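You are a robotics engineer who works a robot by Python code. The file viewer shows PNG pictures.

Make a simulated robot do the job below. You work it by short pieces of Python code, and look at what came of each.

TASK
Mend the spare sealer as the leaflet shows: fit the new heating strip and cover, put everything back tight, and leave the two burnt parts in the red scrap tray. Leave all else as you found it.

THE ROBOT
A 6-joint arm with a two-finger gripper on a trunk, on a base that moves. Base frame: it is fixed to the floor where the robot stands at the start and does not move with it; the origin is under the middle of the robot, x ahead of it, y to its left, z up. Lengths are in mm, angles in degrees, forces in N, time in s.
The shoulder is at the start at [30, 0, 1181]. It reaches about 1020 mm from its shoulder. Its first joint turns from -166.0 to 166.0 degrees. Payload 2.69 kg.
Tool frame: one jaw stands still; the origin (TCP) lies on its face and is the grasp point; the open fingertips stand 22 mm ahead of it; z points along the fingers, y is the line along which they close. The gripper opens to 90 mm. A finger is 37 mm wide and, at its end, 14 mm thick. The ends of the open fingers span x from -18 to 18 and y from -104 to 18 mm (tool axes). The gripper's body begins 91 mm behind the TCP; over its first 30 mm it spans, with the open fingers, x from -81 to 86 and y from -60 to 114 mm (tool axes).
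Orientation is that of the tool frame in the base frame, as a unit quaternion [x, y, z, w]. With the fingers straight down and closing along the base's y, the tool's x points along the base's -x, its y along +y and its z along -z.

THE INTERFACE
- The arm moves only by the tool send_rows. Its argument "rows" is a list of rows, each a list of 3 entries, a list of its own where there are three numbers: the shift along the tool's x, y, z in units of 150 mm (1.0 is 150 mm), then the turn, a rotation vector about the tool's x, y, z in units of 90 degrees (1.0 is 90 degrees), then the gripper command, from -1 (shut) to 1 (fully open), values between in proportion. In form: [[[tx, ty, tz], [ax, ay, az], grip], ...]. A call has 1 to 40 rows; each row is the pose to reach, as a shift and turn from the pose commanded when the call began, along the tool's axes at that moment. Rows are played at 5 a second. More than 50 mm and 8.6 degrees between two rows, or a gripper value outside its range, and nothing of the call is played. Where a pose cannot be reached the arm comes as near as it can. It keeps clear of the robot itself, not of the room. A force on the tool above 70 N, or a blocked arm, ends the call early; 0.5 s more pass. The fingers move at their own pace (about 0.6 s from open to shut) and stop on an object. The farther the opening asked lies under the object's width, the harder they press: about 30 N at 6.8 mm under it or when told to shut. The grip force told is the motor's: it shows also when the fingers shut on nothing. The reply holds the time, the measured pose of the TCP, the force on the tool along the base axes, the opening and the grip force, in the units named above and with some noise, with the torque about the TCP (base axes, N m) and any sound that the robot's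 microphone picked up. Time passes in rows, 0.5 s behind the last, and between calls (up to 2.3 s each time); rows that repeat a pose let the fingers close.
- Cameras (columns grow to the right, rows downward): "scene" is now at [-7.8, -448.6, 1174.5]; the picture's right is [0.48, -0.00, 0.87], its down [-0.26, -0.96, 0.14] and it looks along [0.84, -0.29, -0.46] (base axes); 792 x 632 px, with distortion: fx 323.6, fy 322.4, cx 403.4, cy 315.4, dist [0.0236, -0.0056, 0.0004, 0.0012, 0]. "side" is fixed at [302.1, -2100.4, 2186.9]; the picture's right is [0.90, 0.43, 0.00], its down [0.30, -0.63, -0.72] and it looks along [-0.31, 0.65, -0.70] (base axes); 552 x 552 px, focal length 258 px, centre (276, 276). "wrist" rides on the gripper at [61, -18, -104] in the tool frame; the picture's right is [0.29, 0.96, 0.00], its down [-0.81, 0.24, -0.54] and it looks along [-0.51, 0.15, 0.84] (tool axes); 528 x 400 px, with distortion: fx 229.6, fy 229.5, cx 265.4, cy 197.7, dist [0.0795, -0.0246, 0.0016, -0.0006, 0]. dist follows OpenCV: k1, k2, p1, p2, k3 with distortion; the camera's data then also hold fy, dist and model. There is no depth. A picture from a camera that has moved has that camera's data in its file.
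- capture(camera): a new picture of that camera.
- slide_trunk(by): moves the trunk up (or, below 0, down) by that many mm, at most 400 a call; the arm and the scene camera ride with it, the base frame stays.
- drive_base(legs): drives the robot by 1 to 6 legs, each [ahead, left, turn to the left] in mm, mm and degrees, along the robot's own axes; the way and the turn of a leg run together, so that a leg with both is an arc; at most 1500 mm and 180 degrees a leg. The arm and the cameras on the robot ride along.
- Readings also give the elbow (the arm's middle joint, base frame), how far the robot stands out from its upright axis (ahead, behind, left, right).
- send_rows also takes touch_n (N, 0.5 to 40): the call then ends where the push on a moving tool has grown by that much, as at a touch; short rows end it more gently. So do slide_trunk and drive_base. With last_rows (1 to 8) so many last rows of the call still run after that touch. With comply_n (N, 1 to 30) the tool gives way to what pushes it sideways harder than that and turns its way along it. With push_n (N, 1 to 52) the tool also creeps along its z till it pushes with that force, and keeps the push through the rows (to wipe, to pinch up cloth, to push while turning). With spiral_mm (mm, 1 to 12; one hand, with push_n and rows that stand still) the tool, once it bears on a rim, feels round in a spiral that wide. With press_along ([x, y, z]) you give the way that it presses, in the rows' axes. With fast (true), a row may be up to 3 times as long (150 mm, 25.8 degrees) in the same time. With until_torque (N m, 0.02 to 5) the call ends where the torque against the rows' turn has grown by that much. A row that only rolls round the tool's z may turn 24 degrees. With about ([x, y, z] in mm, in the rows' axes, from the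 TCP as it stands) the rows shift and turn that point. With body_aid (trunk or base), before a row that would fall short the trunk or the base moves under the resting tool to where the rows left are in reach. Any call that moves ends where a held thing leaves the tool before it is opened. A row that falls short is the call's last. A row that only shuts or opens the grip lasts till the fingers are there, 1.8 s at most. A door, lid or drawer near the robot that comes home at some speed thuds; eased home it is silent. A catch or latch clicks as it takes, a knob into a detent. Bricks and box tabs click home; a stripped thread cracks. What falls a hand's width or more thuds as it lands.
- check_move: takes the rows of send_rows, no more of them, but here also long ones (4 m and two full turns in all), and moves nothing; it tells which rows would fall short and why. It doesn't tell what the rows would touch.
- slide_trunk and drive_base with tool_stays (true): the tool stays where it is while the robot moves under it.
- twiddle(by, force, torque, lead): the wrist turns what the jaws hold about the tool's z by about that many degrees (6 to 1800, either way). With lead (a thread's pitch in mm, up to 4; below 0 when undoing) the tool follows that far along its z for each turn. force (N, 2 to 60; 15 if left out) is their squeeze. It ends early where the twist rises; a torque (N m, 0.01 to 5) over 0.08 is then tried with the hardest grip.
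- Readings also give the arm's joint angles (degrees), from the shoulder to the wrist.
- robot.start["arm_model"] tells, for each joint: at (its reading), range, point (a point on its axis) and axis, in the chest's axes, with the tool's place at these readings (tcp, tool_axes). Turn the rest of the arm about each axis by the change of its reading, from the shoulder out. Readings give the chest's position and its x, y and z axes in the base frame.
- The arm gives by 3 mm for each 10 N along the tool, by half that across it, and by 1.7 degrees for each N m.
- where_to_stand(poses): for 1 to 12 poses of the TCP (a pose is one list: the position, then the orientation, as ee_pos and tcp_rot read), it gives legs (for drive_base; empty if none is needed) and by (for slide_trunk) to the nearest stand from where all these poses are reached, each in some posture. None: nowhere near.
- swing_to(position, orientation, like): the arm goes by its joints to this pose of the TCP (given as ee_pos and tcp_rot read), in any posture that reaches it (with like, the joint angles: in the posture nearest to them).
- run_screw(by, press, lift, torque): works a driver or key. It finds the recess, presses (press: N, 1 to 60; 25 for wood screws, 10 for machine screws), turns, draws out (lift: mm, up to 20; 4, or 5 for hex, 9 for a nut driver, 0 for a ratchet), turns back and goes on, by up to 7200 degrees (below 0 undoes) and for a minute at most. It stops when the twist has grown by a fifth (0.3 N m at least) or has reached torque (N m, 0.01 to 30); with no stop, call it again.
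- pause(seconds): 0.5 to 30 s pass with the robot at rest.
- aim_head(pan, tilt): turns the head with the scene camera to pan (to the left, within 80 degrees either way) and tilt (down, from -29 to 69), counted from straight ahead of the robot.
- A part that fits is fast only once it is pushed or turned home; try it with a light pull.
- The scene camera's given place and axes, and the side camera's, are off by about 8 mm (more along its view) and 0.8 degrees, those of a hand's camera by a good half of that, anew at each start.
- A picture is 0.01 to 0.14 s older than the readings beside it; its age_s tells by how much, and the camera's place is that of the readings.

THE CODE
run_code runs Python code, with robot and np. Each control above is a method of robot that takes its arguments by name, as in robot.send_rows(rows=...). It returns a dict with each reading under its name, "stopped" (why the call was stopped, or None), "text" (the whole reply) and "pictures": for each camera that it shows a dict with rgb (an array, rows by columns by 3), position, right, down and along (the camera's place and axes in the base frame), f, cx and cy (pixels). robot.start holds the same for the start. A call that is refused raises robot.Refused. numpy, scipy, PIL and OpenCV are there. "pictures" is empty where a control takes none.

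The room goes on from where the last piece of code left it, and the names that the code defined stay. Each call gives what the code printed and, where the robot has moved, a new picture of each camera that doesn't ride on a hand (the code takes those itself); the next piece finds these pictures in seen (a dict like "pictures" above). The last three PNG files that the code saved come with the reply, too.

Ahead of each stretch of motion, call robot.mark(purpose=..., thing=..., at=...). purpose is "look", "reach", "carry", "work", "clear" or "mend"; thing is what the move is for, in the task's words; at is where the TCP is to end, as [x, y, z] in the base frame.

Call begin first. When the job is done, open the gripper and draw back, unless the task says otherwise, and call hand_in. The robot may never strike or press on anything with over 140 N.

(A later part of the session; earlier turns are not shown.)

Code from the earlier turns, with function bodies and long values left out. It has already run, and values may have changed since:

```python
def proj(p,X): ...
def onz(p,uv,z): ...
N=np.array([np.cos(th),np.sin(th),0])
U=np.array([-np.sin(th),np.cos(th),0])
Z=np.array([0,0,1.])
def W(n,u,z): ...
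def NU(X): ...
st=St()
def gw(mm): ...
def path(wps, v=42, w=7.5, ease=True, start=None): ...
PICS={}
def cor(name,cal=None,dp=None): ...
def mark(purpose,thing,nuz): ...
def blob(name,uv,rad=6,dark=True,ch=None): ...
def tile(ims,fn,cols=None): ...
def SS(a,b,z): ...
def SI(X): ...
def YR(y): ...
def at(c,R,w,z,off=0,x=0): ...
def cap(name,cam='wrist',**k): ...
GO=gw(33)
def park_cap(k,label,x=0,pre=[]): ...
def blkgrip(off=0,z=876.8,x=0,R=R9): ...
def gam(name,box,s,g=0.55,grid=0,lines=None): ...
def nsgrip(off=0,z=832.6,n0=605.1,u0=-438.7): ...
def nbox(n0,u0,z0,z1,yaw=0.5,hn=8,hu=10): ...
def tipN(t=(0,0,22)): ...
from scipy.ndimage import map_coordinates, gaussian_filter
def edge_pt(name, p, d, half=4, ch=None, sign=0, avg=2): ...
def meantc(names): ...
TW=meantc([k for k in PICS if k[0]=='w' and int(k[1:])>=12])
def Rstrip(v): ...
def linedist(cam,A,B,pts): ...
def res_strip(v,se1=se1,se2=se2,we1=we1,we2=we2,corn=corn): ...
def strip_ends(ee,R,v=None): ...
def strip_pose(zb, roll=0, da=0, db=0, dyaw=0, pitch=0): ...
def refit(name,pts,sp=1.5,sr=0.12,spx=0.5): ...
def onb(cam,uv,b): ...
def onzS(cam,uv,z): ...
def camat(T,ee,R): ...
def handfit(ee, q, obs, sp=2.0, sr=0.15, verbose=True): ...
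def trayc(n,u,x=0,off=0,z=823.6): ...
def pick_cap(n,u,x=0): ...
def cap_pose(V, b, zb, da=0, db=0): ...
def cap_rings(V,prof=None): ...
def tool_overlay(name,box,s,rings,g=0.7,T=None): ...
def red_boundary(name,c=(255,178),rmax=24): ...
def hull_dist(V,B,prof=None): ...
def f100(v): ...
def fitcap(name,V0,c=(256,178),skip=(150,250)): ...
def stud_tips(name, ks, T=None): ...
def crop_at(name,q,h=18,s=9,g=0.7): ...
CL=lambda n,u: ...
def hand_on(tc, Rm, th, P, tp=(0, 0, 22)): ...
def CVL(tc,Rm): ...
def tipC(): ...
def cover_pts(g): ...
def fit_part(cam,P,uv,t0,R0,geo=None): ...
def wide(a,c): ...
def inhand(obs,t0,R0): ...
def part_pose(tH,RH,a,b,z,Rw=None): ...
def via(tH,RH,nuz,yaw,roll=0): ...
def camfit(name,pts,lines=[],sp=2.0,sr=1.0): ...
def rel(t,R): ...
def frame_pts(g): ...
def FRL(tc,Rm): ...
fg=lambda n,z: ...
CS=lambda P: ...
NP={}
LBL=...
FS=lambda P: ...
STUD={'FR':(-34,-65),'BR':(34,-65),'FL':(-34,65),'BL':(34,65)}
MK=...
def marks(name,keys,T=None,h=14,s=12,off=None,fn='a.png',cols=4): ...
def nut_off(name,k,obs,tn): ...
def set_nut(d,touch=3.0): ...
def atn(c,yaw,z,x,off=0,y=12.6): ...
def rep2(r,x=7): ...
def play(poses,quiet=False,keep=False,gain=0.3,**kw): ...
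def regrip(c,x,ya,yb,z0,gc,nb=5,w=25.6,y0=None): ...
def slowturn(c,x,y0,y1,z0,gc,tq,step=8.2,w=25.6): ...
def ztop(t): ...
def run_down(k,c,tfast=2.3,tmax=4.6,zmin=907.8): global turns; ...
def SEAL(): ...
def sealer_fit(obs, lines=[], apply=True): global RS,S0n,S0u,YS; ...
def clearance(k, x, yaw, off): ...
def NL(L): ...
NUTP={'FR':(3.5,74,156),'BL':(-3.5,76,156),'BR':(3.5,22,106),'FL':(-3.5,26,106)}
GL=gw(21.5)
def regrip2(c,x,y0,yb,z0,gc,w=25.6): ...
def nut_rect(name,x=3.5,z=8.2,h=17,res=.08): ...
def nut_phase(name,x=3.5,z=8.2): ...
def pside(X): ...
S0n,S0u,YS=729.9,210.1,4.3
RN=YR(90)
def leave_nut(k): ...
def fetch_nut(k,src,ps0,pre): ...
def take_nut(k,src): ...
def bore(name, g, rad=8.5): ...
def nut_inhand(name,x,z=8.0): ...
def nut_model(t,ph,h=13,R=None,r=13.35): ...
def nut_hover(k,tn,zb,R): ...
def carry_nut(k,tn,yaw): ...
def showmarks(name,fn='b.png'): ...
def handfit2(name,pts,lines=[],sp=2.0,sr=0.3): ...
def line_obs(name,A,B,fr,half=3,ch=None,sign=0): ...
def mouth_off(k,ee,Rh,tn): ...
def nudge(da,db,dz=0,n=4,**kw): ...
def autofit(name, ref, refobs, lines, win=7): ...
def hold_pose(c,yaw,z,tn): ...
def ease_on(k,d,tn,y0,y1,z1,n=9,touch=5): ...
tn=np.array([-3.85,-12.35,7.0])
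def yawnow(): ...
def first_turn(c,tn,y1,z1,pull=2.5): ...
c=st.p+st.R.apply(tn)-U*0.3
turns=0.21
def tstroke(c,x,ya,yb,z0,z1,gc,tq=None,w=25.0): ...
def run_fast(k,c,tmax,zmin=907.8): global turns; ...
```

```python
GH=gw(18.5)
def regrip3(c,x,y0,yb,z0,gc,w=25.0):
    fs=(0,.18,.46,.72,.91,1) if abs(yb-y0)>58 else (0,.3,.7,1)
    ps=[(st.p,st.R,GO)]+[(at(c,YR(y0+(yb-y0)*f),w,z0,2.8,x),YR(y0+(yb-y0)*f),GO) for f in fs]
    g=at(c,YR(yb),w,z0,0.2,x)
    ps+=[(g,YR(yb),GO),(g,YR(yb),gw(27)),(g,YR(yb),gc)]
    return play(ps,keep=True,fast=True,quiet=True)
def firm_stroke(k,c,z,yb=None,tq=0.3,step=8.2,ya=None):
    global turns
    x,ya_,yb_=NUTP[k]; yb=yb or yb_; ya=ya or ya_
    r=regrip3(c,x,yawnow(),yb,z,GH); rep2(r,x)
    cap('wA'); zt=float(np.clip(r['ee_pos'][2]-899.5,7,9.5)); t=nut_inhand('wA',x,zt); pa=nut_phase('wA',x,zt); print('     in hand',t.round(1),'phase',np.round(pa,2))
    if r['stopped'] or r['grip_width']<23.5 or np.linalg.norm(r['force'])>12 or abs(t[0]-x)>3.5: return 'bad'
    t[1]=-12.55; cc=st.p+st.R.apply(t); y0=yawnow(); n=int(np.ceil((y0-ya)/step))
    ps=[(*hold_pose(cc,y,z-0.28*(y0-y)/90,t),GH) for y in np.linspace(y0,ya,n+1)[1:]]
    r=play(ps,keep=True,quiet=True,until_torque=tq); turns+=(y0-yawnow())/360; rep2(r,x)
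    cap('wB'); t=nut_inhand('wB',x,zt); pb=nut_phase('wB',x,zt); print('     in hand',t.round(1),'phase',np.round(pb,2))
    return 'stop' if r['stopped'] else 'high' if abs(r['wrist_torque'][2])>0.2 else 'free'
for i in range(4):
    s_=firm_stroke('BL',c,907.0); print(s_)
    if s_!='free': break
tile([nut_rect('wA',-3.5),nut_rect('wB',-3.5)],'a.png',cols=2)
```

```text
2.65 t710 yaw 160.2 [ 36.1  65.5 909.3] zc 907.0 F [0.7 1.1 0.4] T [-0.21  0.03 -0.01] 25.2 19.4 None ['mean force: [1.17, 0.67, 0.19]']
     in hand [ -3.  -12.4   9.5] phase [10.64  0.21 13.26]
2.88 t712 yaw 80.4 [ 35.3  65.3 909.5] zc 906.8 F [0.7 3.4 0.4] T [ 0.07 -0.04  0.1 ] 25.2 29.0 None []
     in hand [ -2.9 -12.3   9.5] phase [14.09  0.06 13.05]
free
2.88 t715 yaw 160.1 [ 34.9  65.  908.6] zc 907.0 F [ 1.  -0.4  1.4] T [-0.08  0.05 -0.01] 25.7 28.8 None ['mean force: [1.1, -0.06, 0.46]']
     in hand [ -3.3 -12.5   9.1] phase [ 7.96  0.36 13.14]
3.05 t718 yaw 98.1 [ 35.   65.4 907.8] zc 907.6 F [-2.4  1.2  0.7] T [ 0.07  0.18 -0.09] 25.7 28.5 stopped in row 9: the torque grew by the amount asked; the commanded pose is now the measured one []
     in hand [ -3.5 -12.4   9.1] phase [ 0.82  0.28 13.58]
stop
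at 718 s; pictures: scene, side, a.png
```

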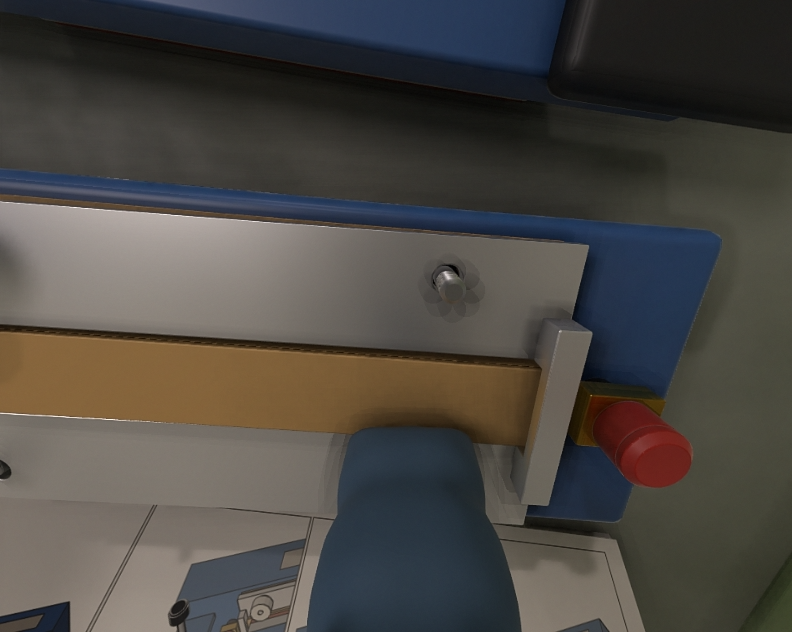

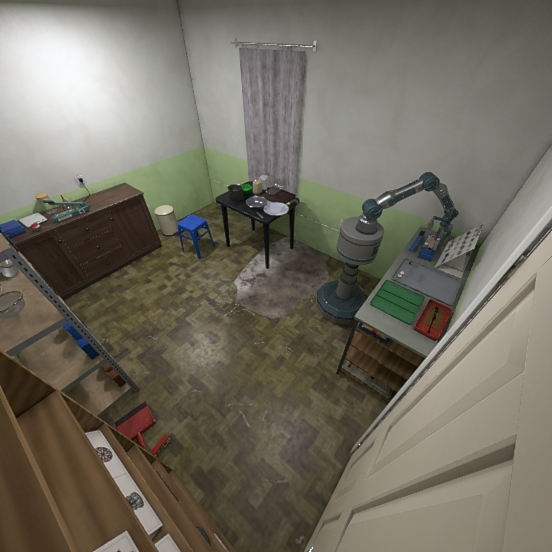

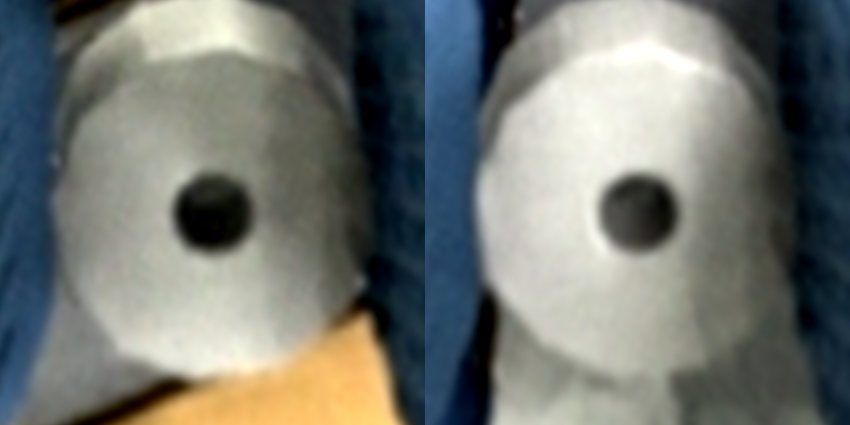

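```python
def final_turn(k,ya=None,step=3.5):
    x,ya_,yb=NUTP[k]; ya=ya or ya_
    zt=float(np.clip(st.last['ee_pos'][2]-899.1,7,9.5)); t=nut_inhand('wB',x,zt); t[1]=-12.55
    pa=nut_phase('wB',x,zt); cc=st.p+st.R.apply(t); y0=yawnow(); n=int(np.ceil((y0-ya)/step)); z=st.p[2]
    r=play([(*hold_pose(cc,y,z,t),GH) for y in np.linspace(y0,ya,n+1)[1:]],keep=True,quiet=True,until_torque=0.65); rep2(r,x)
    cap('wB'); pb=nut_phase('wB',x,zt); print('hand turned %.1f'%(y0-yawnow()),'phase',np.round(pa,2),np.round(pb,2),nut_inhand('wB',x,zt).round(1))
    return r
r=final_turn('BL')
tile([nut_rect('wA',-3.5),nut_rect('wB',-3.5)],'a.png',cols=2)
```

```text
3.05 t720 yaw 81.0 [ 34.9  64.3 907.3] zc 907.6 F [-2.5 -1.1  0.1] T [-0.05  0.23  0.25] 25.7 29.6 None []
hand turned 17.8 phase [ 0.81  0.27 13.56] [-3.24  0.24 13.06] [ -2.8 -12.6   8.7]
at 720 s; pictures: scene, side, a.png
```

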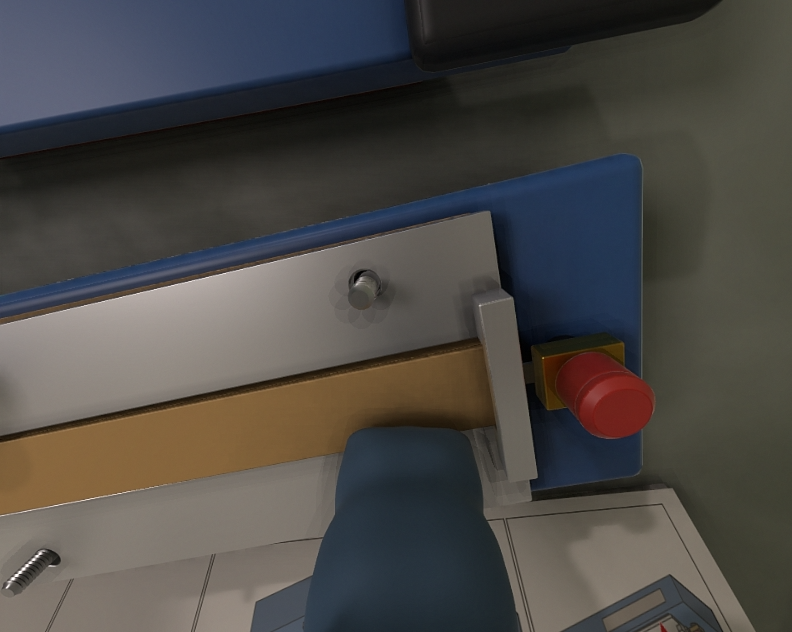

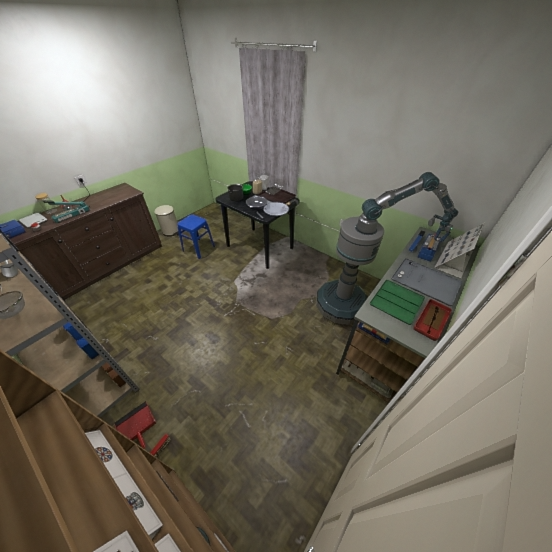

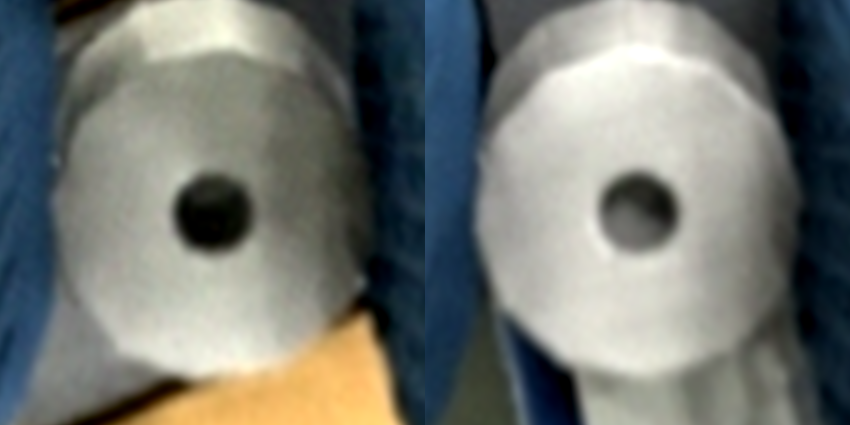

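```python
def nut_phase(name,x=3.5,z=8.2):
    t=nut_inhand(name,x,z); a=gaussian_filter(PICS[name]['rgb'].astype(float),(.5,.5,0)); best=[]
    def score(ph,r,ring,h):
        s=0
        for i in ring:
            a0,a1=np.radians(ph+30*i),np.radians(ph+30*i+30); A=np.array([np.cos(a0),np.sin(a0),0]);B=np.array([np.cos(a1),np.sin(a1),0]); nr=(A+B)/np.linalg.norm(A+B)
            P=t+[0,0,h]+r*(A+np.linspace(.03,.97,9)[:,None]*(B-A)); q1=proj(TW,P+nr*.35); q2=proj(TW,P-nr*.35)
            dv=np.stack([map_coordinates(a[...,k],[q1[:,1],q1[:,0]],order=1)-map_coordinates(a[...,k],[q2[:,1],q2[:,0]],order=1) for k in range(3)],1)
            s+=np.linalg.norm(dv,axis=1).sum()
        return s
    phs=np.arange(-15,15,1.5); sc=np.array([max(score(p,r,range(12),0) for r in(13.2,13.35,13.5,13.65)) for p in phs])
    zc=(sc*np.exp(1j*np.radians(phs*12))).sum()
    return np.degrees(np.angle(zc))/12, abs(zc)/sc.sum()*100
for n in('w151','w152','w153','w154'): print(n,np.round(nut_phase(n,3.5,8.2),2))
print(np.round(nut_phase('wA',-3.5,9),2),np.round(nut_phase('wB',-3.5,8.5),2))
x=-3.5
r=regrip3(c,x,yawnow(),122,906.8,GH); rep2(r,x)
cap('wB'); print(nut_inhand('wB',x,8.5),np.round(nut_phase('wB',x,8.5),2)); ims=[nut_rect('wB',x)]
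if not r['stopped'] and r['grip_width']>23.5:
    for ya_ in(107,92,77):
        r=final_turn('BL',ya_,step=5); ims.append(nut_rect('wB',x))
        if r['stopped']: break
tile(ims,'a.png',cols=4)
```

```text
w151 [4.65 1.54]
w152 [4.31 2.74]
w153 [2.13 2.59]
w154 [13.83  2.89]
[5.2 2. ] [-3.07  2.7 ]
3.05 t723 yaw 126.6 [ 33.6  66.7 906.9] zc 906.8 F [2.  3.8 1.2] T [-0.18  0.2  -0.02] 25.0 29.7 None ['mean force: [2.4, 1.86, 1.37]']
[ -2.32 -12.43   8.5 ] [11.72  2.36]
3.05 t725 yaw 112.4 [ 34.8  65.7 908.6] zc 906.8 F [2.7 2.2 0.7] T [-0.08  0.12  0.36] 25.7 30.0 None []
hand turned 15.0 phase [11.77  2.33] [3.58 1.54] [ -1.9 -12.7   7.8]
3.05 t726 yaw 96.7 [ 35.4  65.  907.2] zc 906.8 F [1.8 2.2 1. ] T [-0.06  0.04  0.18] 25.7 30.1 None []
hand turned 15.0 phase [3.63 1.42] [-5.04  2.05] [ -3.9 -12.4   9.5]
3.05 t727 yaw 82.2 [ 34.3  65.3 907.9] zc 906.8 F [ 1.6 -2.2  1.7] T [-0.04  0.28  0.14] 25.0 29.0 None []
hand turned 15.0 phase [-5.11  2.13] [14.55  2.37] [ -3.  -12.3   8.1]
at 727 s; pictures: scene, side, a.png
```

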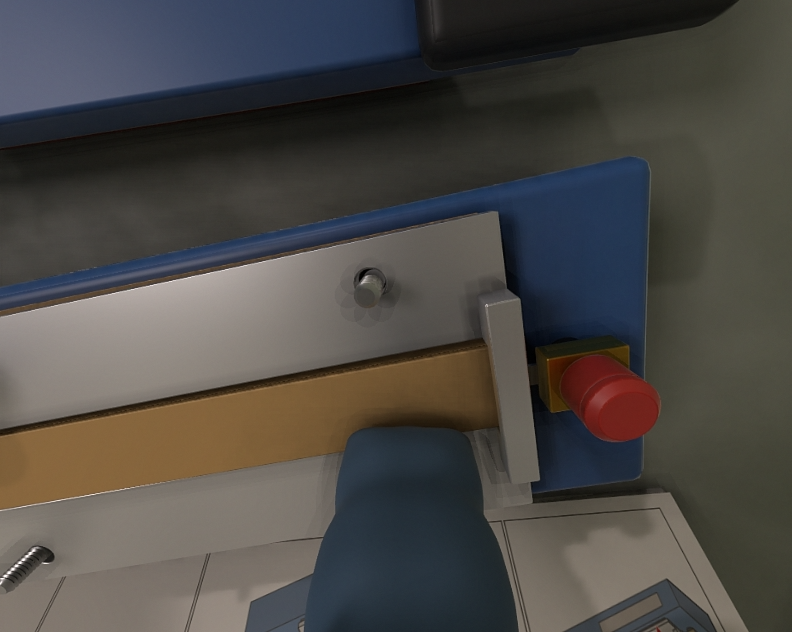

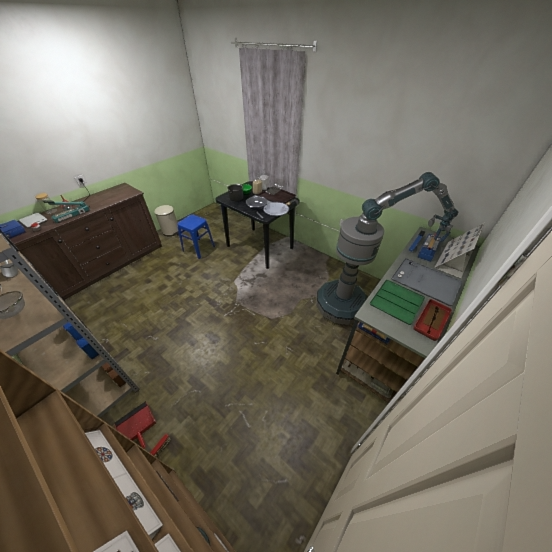

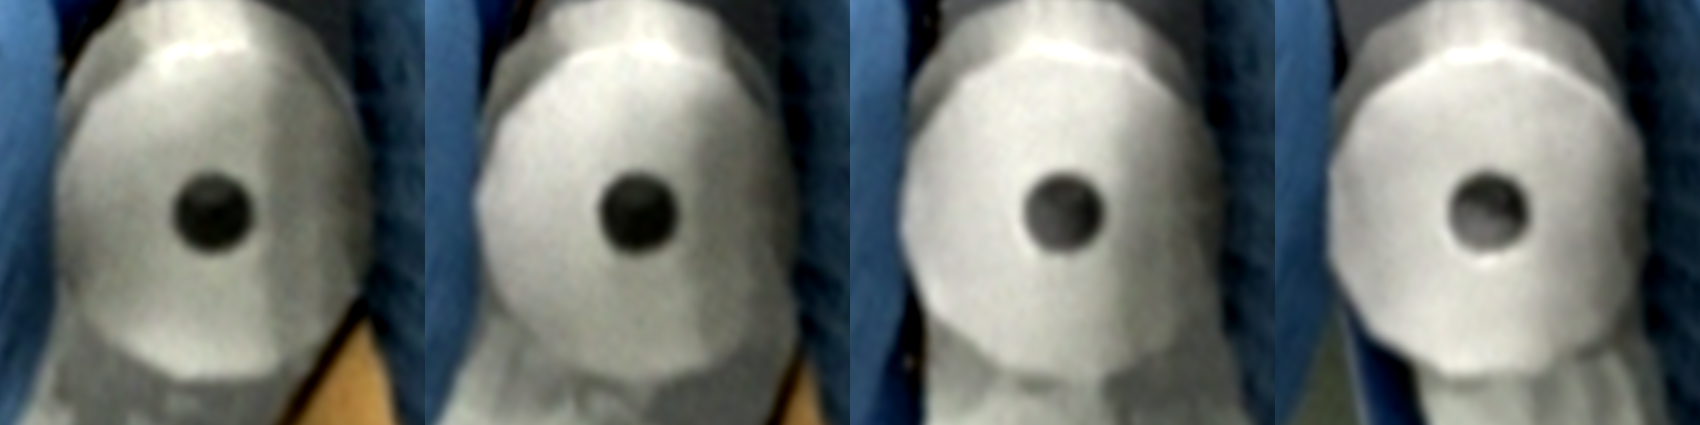

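```python
cap('w162'); showmarks('w162')
ps0=leave_nut('BL'); p=ps0[-1][0]; q=NU(p)
r=play(ps0+path([(p+Z*30,st.R,GO)],v=22,start=ps0[-1],ease=False),quiet=True)
cap('w163')
NP['FL']=np.array([664.3,-252.3])
mark('reach',LBL['BR'],NU(at(W(*NP['FL'],0),RN,25.6,847.3,0,3.5)))
ps=fetch_nut('BR','FL',[(st.p,st.R,GO)],[(W(q[0]-12,q[1]-70,964),YR(80),GO),(W(690,10,972),RN,GO)])[1:]
r=play(ps)
cap('w164'); cap('s164','scene')
g=proj(cor('w164'),[W(*NP['FL'],838.7)])[0]; b=bore('w164',blob('w164',g,7),7); print(g,b,NU(onz(cor('w164'),b,838.7)),NP['FL'])
gam('w164',(150,60,350,260),4,0.7,20).save('a.png')
```

```text
t 732.8 nuz [ 649.64 -251.44  871.1 ] cmd [ 648.83 -250.42  871.73] yaw 94.7 lean n 0.19 u -0.13 F [-0.17 -0.15 -0.2 ] T [ 0.04  0.01 -0.02] w 33.1 ff 0.0
[247.19 160.14] [246.26 160.73] [ 664.73 -251.71  838.7 ] [ 664.3 -252.3]
at 733 s; pictures: scene, side, b.png, a.png
```

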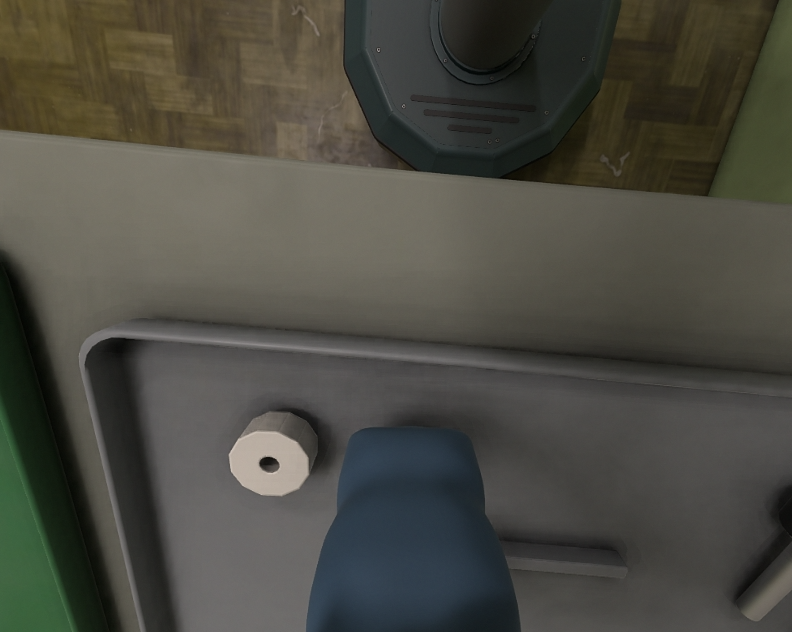

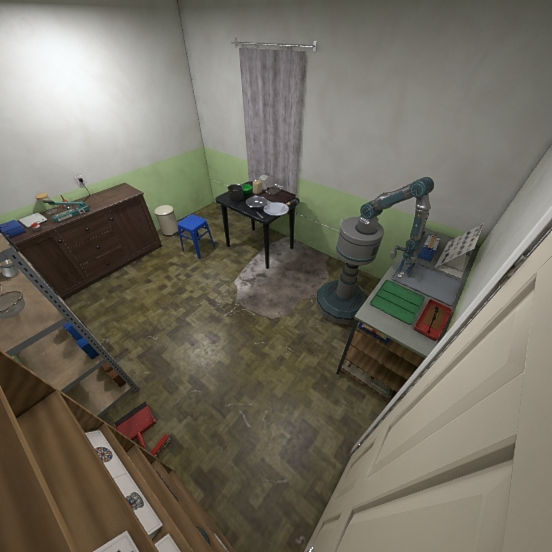

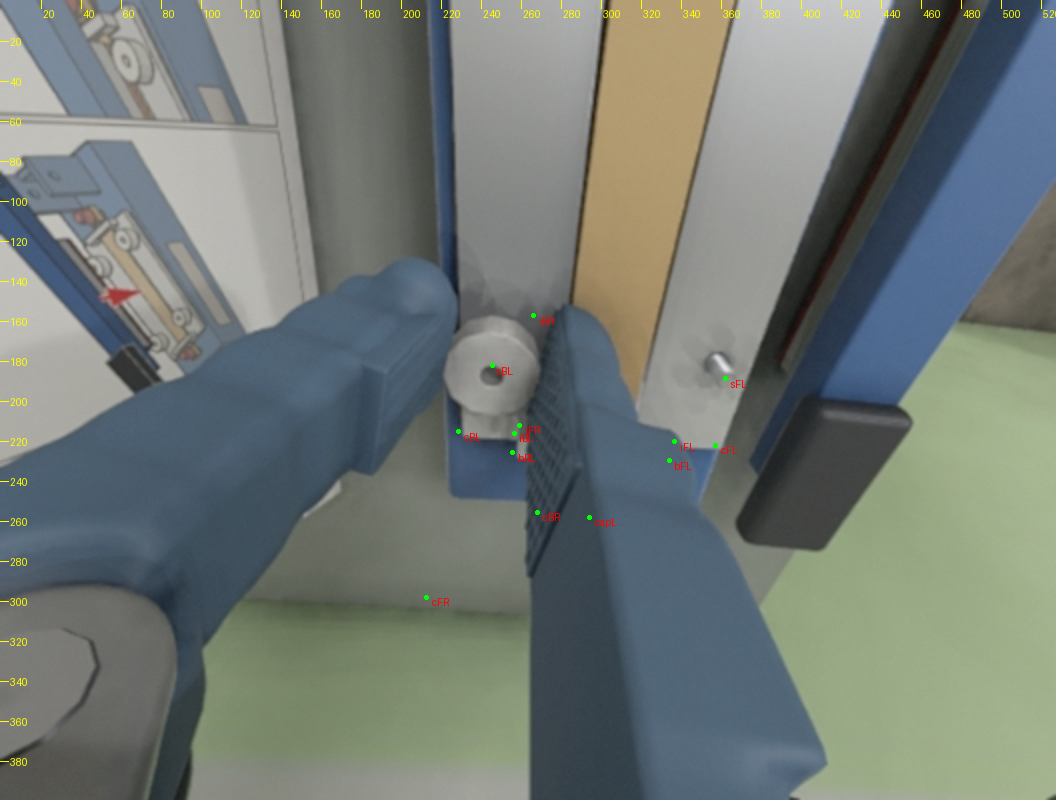

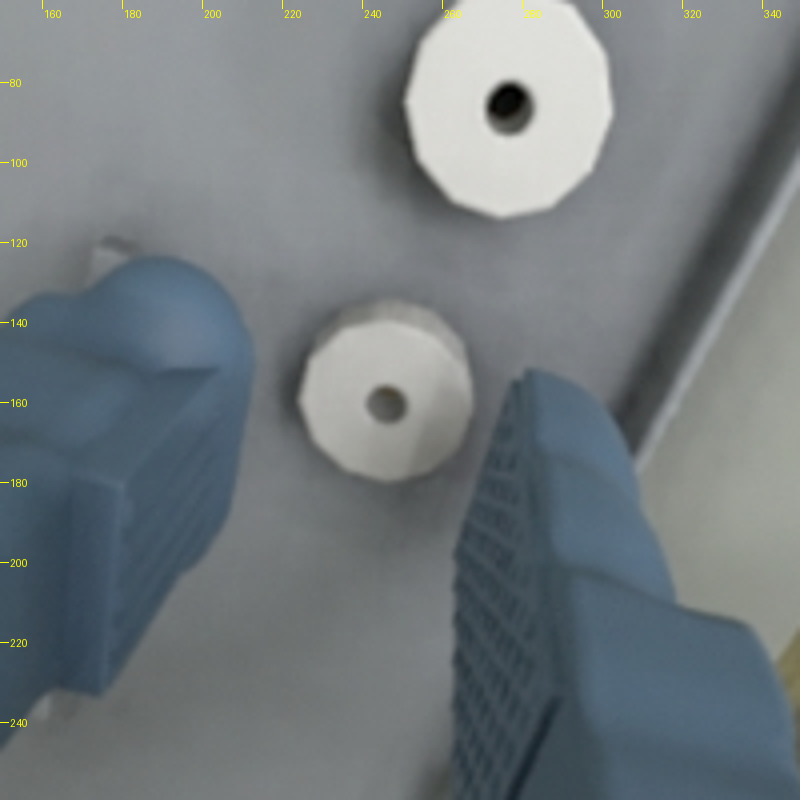

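```python
NP['FL']=np.array([664.4,-251.9])
print(NU(onz(cor('w164'),(277.1,86.6),838.7)),NP['BL'])
r=take_nut('BR','FL')
cap('w165'); zt=r['ee_pos'][2]-838.7; tn=nut_inhand('w165',3.5,zt); print(tn)
ph=nut_phase('w165',3.5,zt); print(ph)
tile([gam('w165',(210,135,285,210),9,0.7,10),tool_overlay('w165',(210,135,285,210),9,nut_model(tn,ph[0]))],'a.png',cols=2)
```

```text
[ 662.5 -297.2  838.7] [ 661.61 -297.19]
t 734.3 nuz [ 650.63 -250.05  847.1 ] cmd [ 649.33 -249.71  847.24] yaw 94.4 lean n 0.00 u 0.00 F [ 0.   -0.41  0.6 ] T [ 0.    0.   -0.01] w 33.1 ff 0.0
t 735.5 nuz [ 653.39 -249.55  847.9 ] cmd [ 651.37 -249.37  847.3 ] yaw 94.4 lean n -0.09 u 0.07 F [ 0.19  0.46 -0.2 ] T [-0.04 -0.02  0.  ] w 25.1 ff 17.5
   >> mean force: [0.28, -0.37, 0.49]
[  1.99 -12.21   9.2 ]
(np.float64(-13.707633702640836), np.float64(2.313386693999988))
at 736 s; pictures: scene, side, a.png
```

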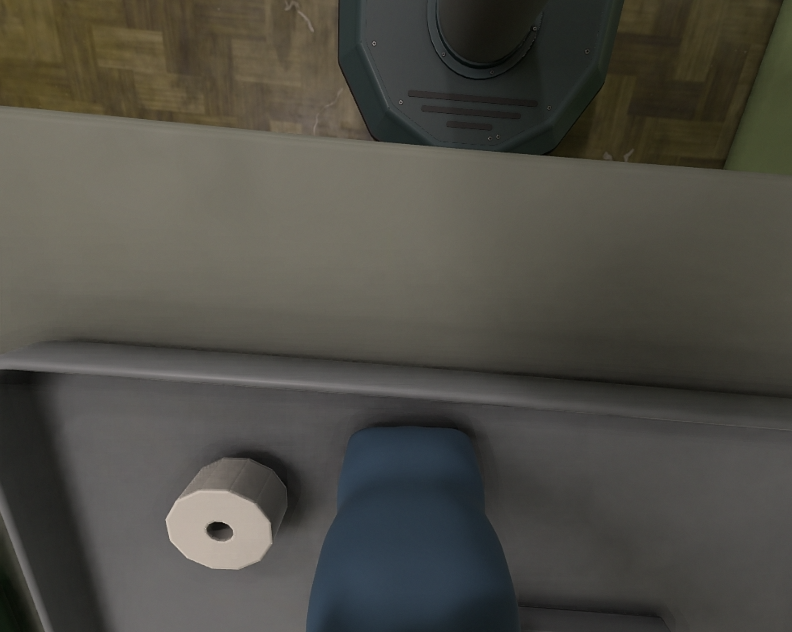

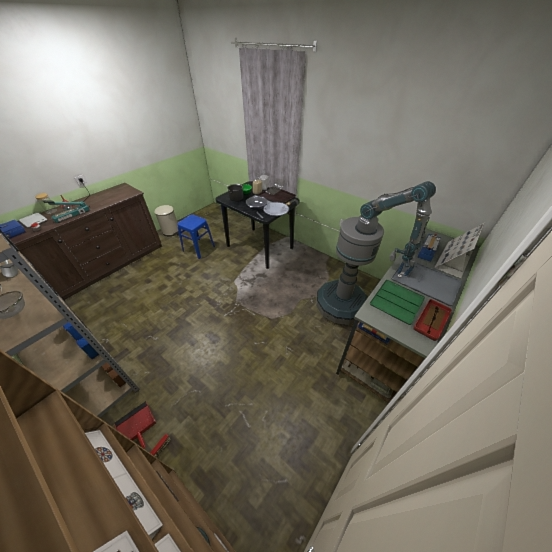

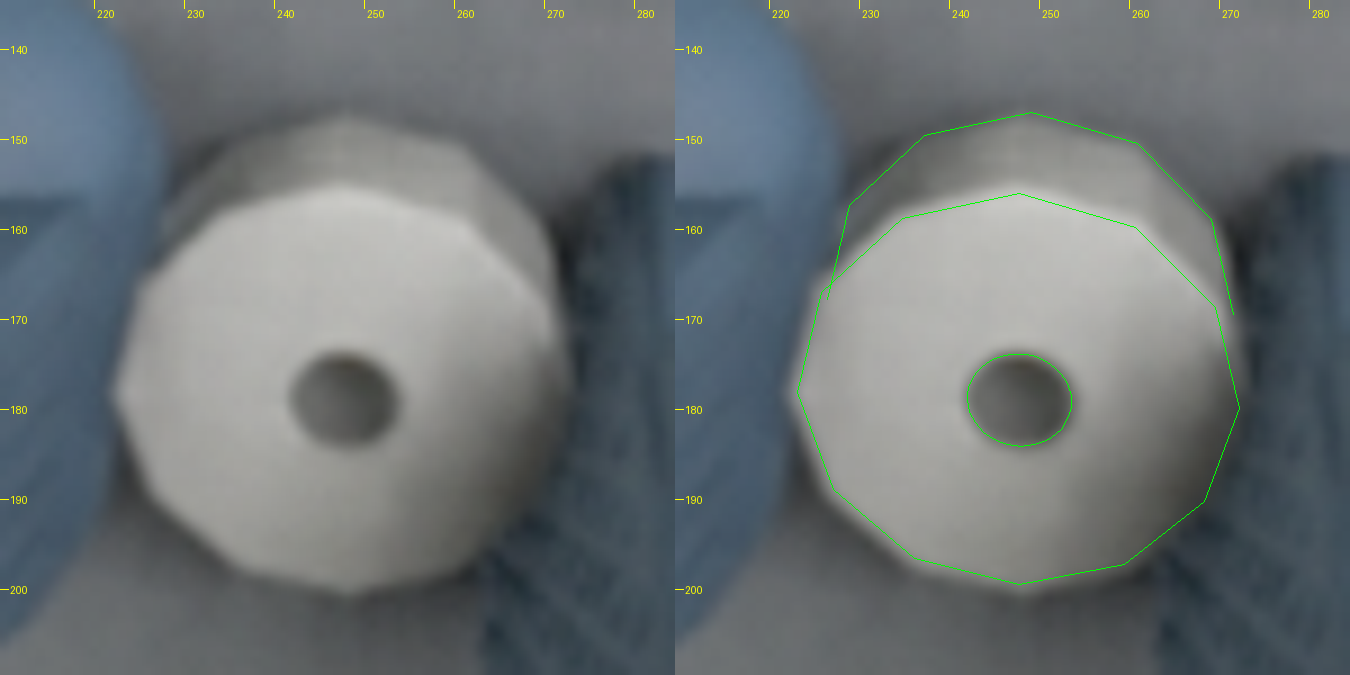

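```python
tn=nut_inhand('w165',3.5,7.3); print(tn)
def carry_nut(k,tn,yaw):
    R=YR(yaw); p=nut_hover(k,tn,898.5,R); mark('carry',LBL[k],NU(p-Z*12)); q=NU(p); s=NU(st.p)
    f=lambda t:YR(90+(yaw-90)*t)
    wps=[(st.p+Z*28,RN),(W(s[0]+3,s[1]+45,930),f(.1)),(W(s[0]+(q[0]-s[0])*.55,10,972),f(.45))]
    if STUD[k][1]>0: wps+=[(W(s[0]+(q[0]-s[0])*.85,130,968),f(.75)),(p+Z*22-U*14,R),(p+Z*9-U*1.2,R)]
    else: wps+=[(W(q[0]-3,q[1]-22,968),R),(p+Z*26-U*1.5,R),(p+Z*9-U*.6,R)]
    ps=path(wps); ps+=[(p+Z*4.5,R,st.g),(p+Z*1.5,R,st.g),(p,R,st.g)]
    return play(ps)
r=carry_nut('BR',tn,88)
cap('w166'); print(nut_inhand('w166',3.5,7.3),tn)
MK['nBL']=(34,65,899.1)
showmarks('w166')
marks('w166',['cBR','bBR','iBR','bFR','iFR','cFR','nFR','capR'],off=np.zeros(3))
```

```text
[  3.   -12.34   7.3 ]
t 739.9 nuz [755.74 150.78 922.5 ] cmd [756.09 150.47 922.01] yaw 92.2 lean n 0.00 u 0.00 F [0.26 1.   0.5 ] T [-0.01  0.01  0.01] w 25.1 ff 17.8
[  3.01 -12.3    7.3 ] [  3.   -12.34   7.3 ]
at 740 s; pictures: scene, side, b.png, a.png
```

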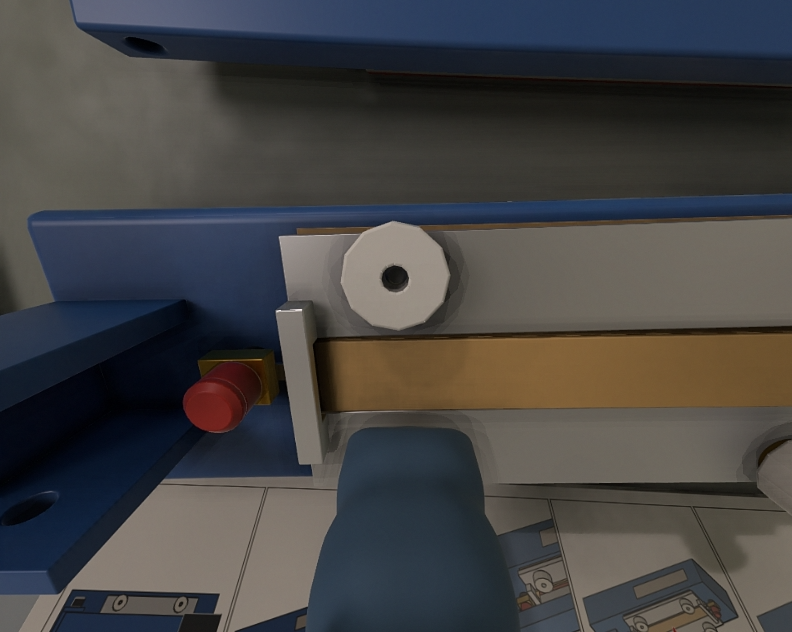

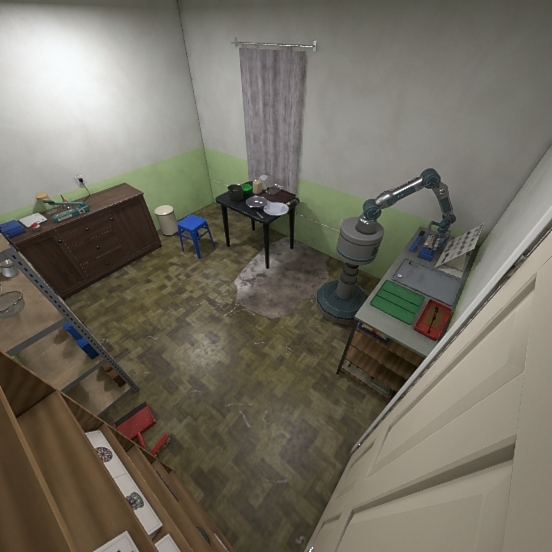

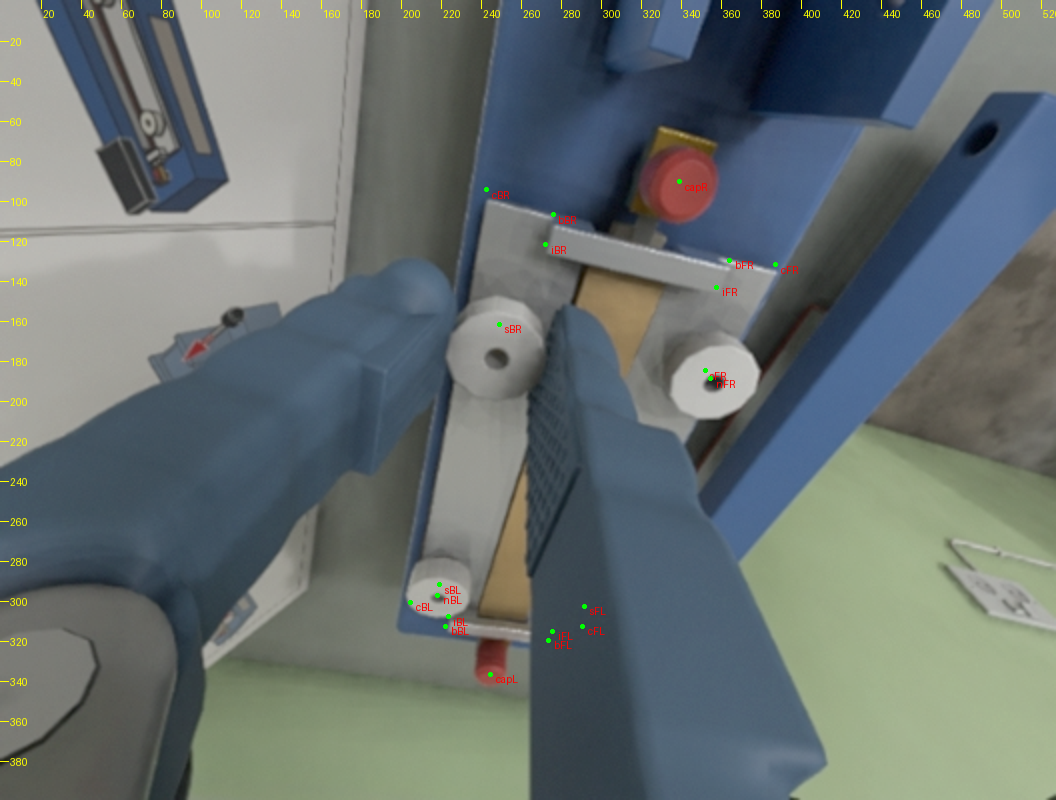

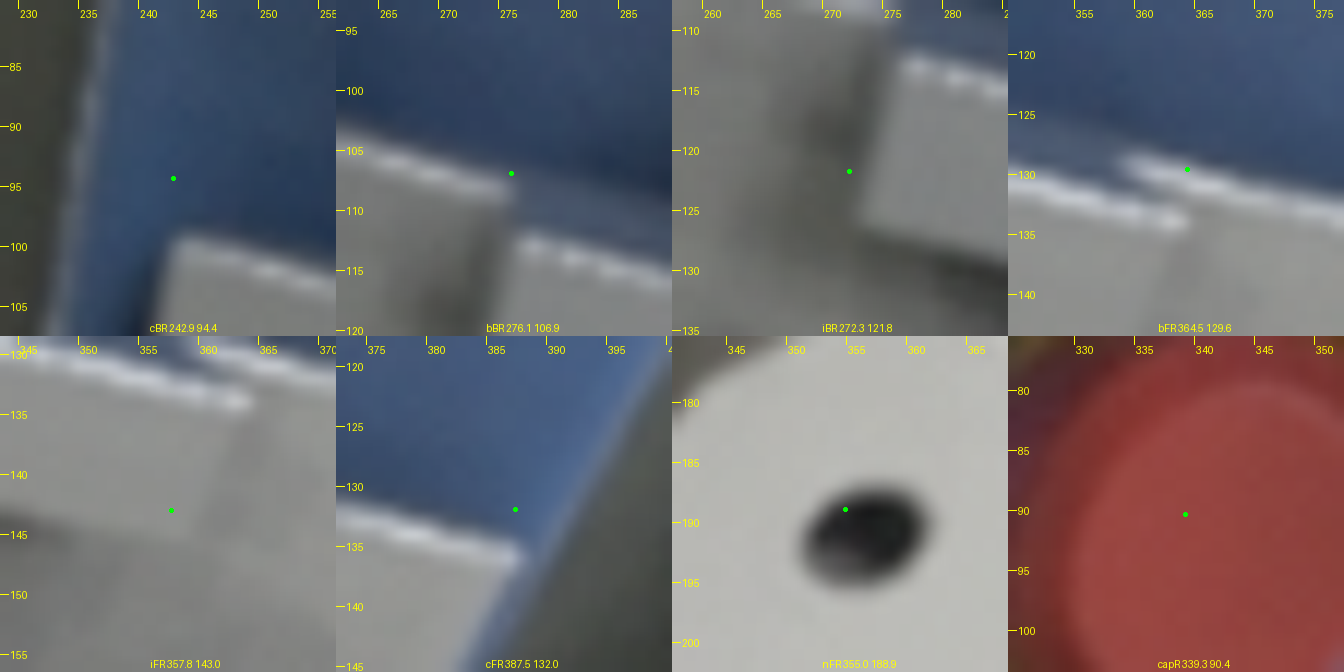

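```python
marks('w166',['nBL','capL','capR'],off=np.zeros(3),h=20,s=10)
OB={'cBR':(243.0,98.8),'bBR':(276.4,111.6),'iBR':(272.8,126.3),'bFR':(364.9,133.3),'cFR':(388.5,135.3),'nFR':tuple(bore('w166',(356.5,191.3))),'nBL':tuple(blob('w166',(218.7,298.5),4))}
print(OB)
ee,Rh=handfit2('w166',OB); d=mouth_off('BR',ee,Rh,tn)
ee,Rh=handfit2('w166',{k:OB[k] for k in('nFR','nBL')}|{'capR':(341.6,93.6)}); d2=mouth_off('BR',ee,Rh,tn)
```

```text
{'cBR': (243.0, 98.8), 'bBR': (276.4, 111.6), 'iBR': (272.8, 126.3), 'bFR': (364.9, 133.3), 'cFR': (388.5, 135.3), 'nFR': (np.float64(356.51838840744745), np.float64(191.36911960792554)), 'nBL': (218.69539901687438, 298.70758731118497)}
hand shift [ 0.97 -1.82 -1.04] rot [ 0.25  0.01 -0.18] res [ 0.4 -0.3  0.2 -0.4 -0.  -0.4  0.2  0.  -0.4 -0.  -0.9  0.9  0.6  0.5]
nut mouth off [  0.37  -1.36 898.15]
hand shift [ 1.2  -0.77 -0.87] rot [ 0.03 -0.02  0.17] res [-0.1  0.   0.2  0.1 -0.1 -0.1]
nut mouth off [  0.71  -0.35 898.34]
at 740 s; pictures: a.png
```

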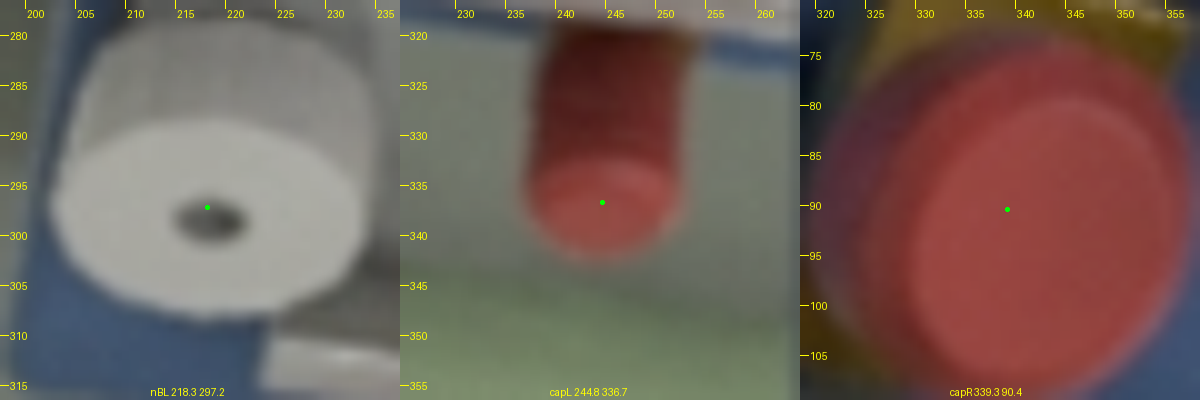

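```python
def lower_on(k,d,tn,y1,touch=4.5):
    y0=yawnow(); c0=st.p+st.R.apply(tn); c1=c0-(SS(d[0],d[1],0)-SS(0,0,0))*0.9; z0=st.p[2]; zA=z0-(d[2]-894.5); zB=z0-(d[2]-885.6); ps=[]
    for f in(.34,.67,1): ps.append((*hold_pose(c0+(c1-c0)*f,y0,z0+(zA-z0)*f,tn),st.g))
    for f in np.linspace(0,1,10)[1:]: ps.append((*hold_pose(c1,y0+(y1-y0)*f,zA+(zB-zA)*f,tn),st.g))
    z00=st.last['ee_pos'][2]; r=play(ps,keep=True,touch_n=touch); print('mouth z',round(d[2]-(z00-r['ee_pos'][2]),1)); return r
mark('work',LBL['BR'],NU(hold_pose(SS(34,-65,0),22,907.8,tn)[0]))
r=lower_on('BR',np.array([0.6,-0.6,898.3]),tn,105)
cap('w167'); print(nut_inhand('w167',3.5,7.3))
```

```text
t 743.1 nuz [755.45 147.09 909.6 ] cmd [755.7  147.17 909.96] yaw 109.2 lean n -0.05 u -0.10 F [-1.62 -0.52 -1.2 ] T [-0.01  0.07  0.  ] w 25.1 ff 16.7
   >> stopped in row 12: the force on the tool changed by as much as was asked; the commanded pose now lies on the row's line, as far along as the tool got
mouth z 885.4
[  2.98 -12.28   7.3 ]
at 743 s; pictures: scene, side
```

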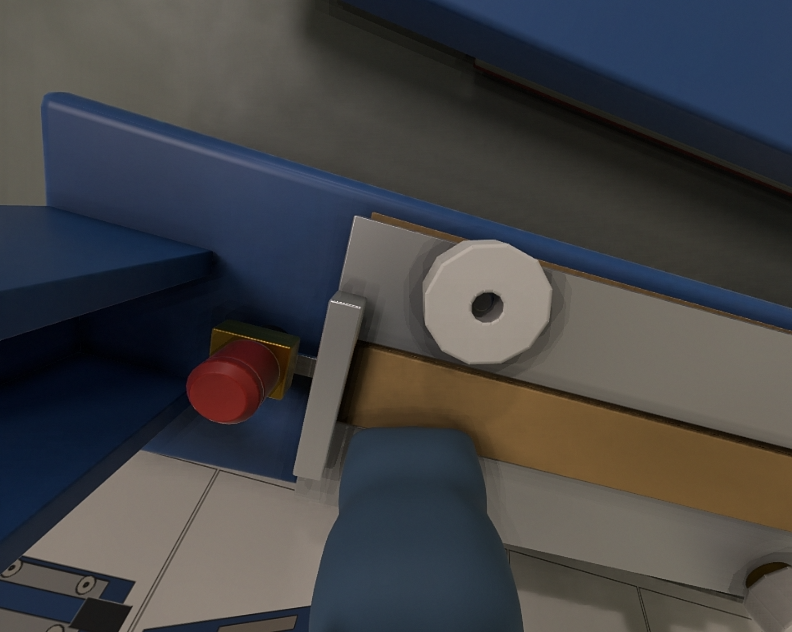

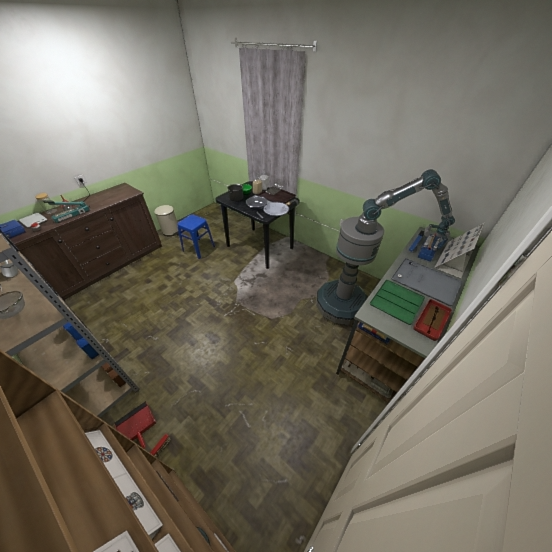

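```python
tn=np.array([3.0,-12.3,7.3]); c=st.p+st.R.apply(tn)-N*0.2; print(SI(c))
r=first_turn(c,tn,22,908.8,pull=2.3); turns=0.23; c[2]=0
cap('w168'); print(nut_inhand('w168',3.5,7.3))
if not r['stopped'] and r['force'][2]<-3: print(run_fast('BR',c,0.95))
```

```text
[ 33.46 -64.42 902.65]
t 745.5 nuz [766.35 161.35 909.2 ] cmd [765.33 160.72 908.8 ] yaw 26.3 lean n 0.07 u 0.15 F [-3.23  4.95  0.6 ] T [ 0.03 -0.02 -0.01] w 25.1 ff 17.0
t 746.4 nuz [766.45 161.38 909.2 ] cmd [765.33 160.72 911.1 ] yaw 26.2 lean n 0.07 u 0.15 F [-3.    3.26 -4.2 ] T [ 0.04 -0.06  0.  ] w 25.1 ff 17.2
   >> mean force: [-1.7, 3.57, -4.33]
[  3.07 -12.4    7.3 ]
0.46 t751 yaw 26.6 [ 34.3 -63.4 908.6] zc 908.9 F [0.7 4.  0.4] T [-0.01  0.02  0.06] 25.4 17.2 None []
     in hand [  4.2 -12.5   7.5]
0.70 t755 yaw 26.5 [ 34.8 -63.6 908.8] zc 908.6 F [ 2.4  3.2 -0.4] T [ 0.04 -0.02  0.08] 25.4 17.6 None []
     in hand [  4.3 -12.6   7.5]
0.93 t759 yaw 26.5 [ 34.  -65.3 908.8] zc 908.4 F [-1.8  4.3  0.4] T [0.   0.07 0.02] 26.2 16.9 None []
     in hand [  3.3 -12.7   7.5]
True
at 759 s; pictures: scene, side
```

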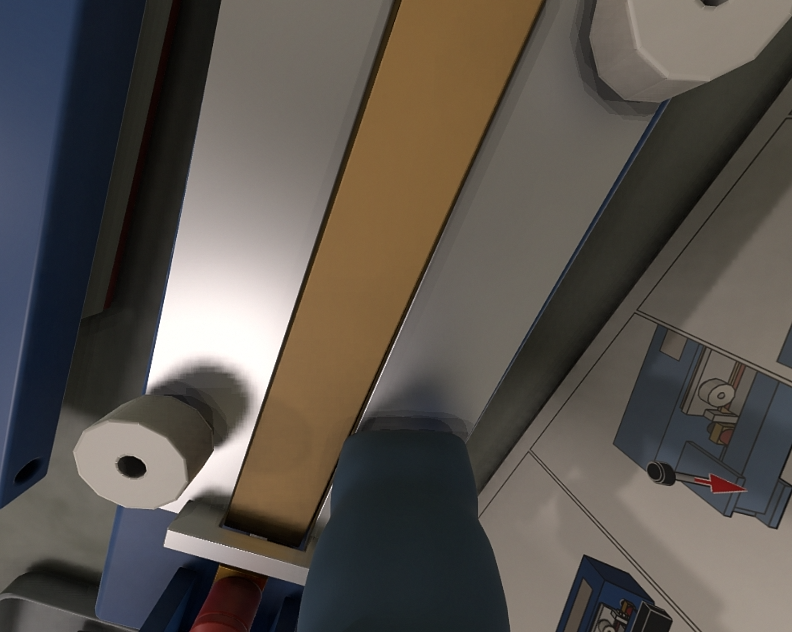

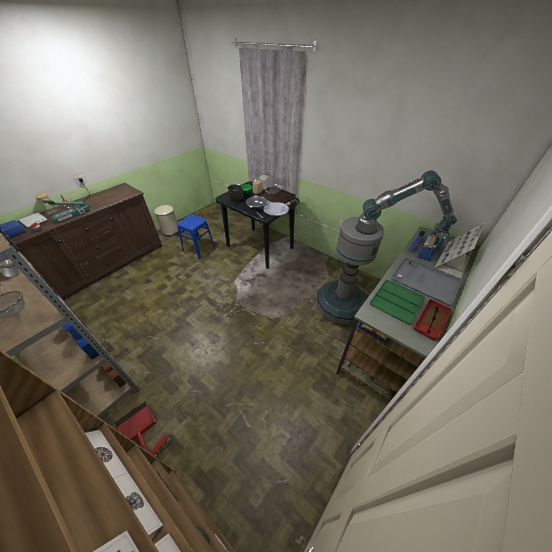

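```python
c=c+0.4*U
ok=run_fast('BR',c,2.85,zmin=908.0); print(ok)
if ok:
    for i in range(3):
        s_=firm_stroke('BR',c,907.7); print(s_)
        if s_!='free': break
    tile([nut_rect('wA',3.5),nut_rect('wB',3.5)],'a.png',cols=2)
```

```text
1.16 t764 yaw 26.5 [ 34.2 -65.3 908.3] zc 908.1 F [-3.   1.3  2.4] T [-0.04  0.06  0.01] 25.5 17.3 None []
     in hand [  3.4 -12.6   7.5]
1.40 t768 yaw 26.5 [ 34.3 -65.5 908.4] zc 907.9 F [ 0.6 -2.2  1.6] T [ 0.05 -0.08 -0.02] 25.1 17.3 None []
     in hand [  3.6 -12.4   7.5]
1.63 t772 yaw 26.5 [ 34.5 -65.4 908.4] zc 907.8 F [-0.3  1.8  0.2] T [0.   0.06 0.03] 25.1 17.0 None []
     in hand [  4.  -12.5   7.5]
1.86 t776 yaw 26.4 [ 34.2 -65.4 908.4] zc 907.8 F [-2.4  1.7  2.1] T [-0.    0.05 -0.01] 25.6 17.5 None []
     in hand [  4.1 -12.7   7.5]
2.10 t780 yaw 26.4 [ 34.4 -65.3 908.3] zc 907.8 F [-2.5  0.4  1. ] T [0.02 0.09 0.02] 26.0 17.6 None []
     in hand [  4.4 -12.7   7.5]
2.33 t784 yaw 26.3 [ 34.1 -65.6 908.3] zc 907.8 F [ 0.3 -0.7  0.4] T [0.01 0.01 0.01] 25.5 17.0 None []
     in hand [  4.2 -12.6   7.5]
2.56 t788 yaw 26.2 [ 34.3 -65.7 908.3] zc 907.8 F [-2.4  1.   2. ] T [-0.06  0.14 -0.03] 25.4 17.1 None []
     in hand [  4.4 -12.5   7.5]
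2.80 t792 yaw 26.5 [ 35.4 -65.3 907.3] zc 907.8 F [1.3 2.3 3.3] T [0.   0.1  0.04] 25.4 17.3 None []
     in hand [  5.7 -12.6   7.5]
True
2.80 t795 yaw 110.6 [ 33.8 -64.7 907.8] zc 907.7 F [-2.2  0.7  2.4] T [-0.04  0.23  0.02] 25.6 21.6 None ['mean force: [-2.68, 1.08, 2.5]']
     in hand [  5.2 -12.5   8.3] phase [6.36 3.05]
3.03 t797 yaw 26.7 [ 35.1 -66.  908.4] zc 907.4 F [-5.   4.1  1.7] T [-0.04  0.1   0.03] 25.6 29.2 None []
     in hand [  5.2 -12.5   8.3] phase [5.58 2.93]
free
3.03 t801 yaw 110.6 [ 32.5 -64.9 907.7] zc 907.7 F [-3.7  0.3  2.2] T [-0.08  0.18 -0.01] 25.6 27.6 None ['mean force: [-2.92, 0.91, 2.43]']
     in hand [  5.1 -12.5   8.2] phase [0.83 2.38]
3.18 t803 yaw 57.6 [ 33.4 -65.4 908.4] zc 908.3 F [-2.9  1.4  0.7] T [ 0.21  0.17 -0.03] 25.1 26.7 stopped in row 8: the torque grew by the amount asked; the commanded pose is now the measured one []
     in hand [  4.4 -12.2   8.2] phase [13.95  2.93]
stop
at 803 s; pictures: scene, side, a.png
```

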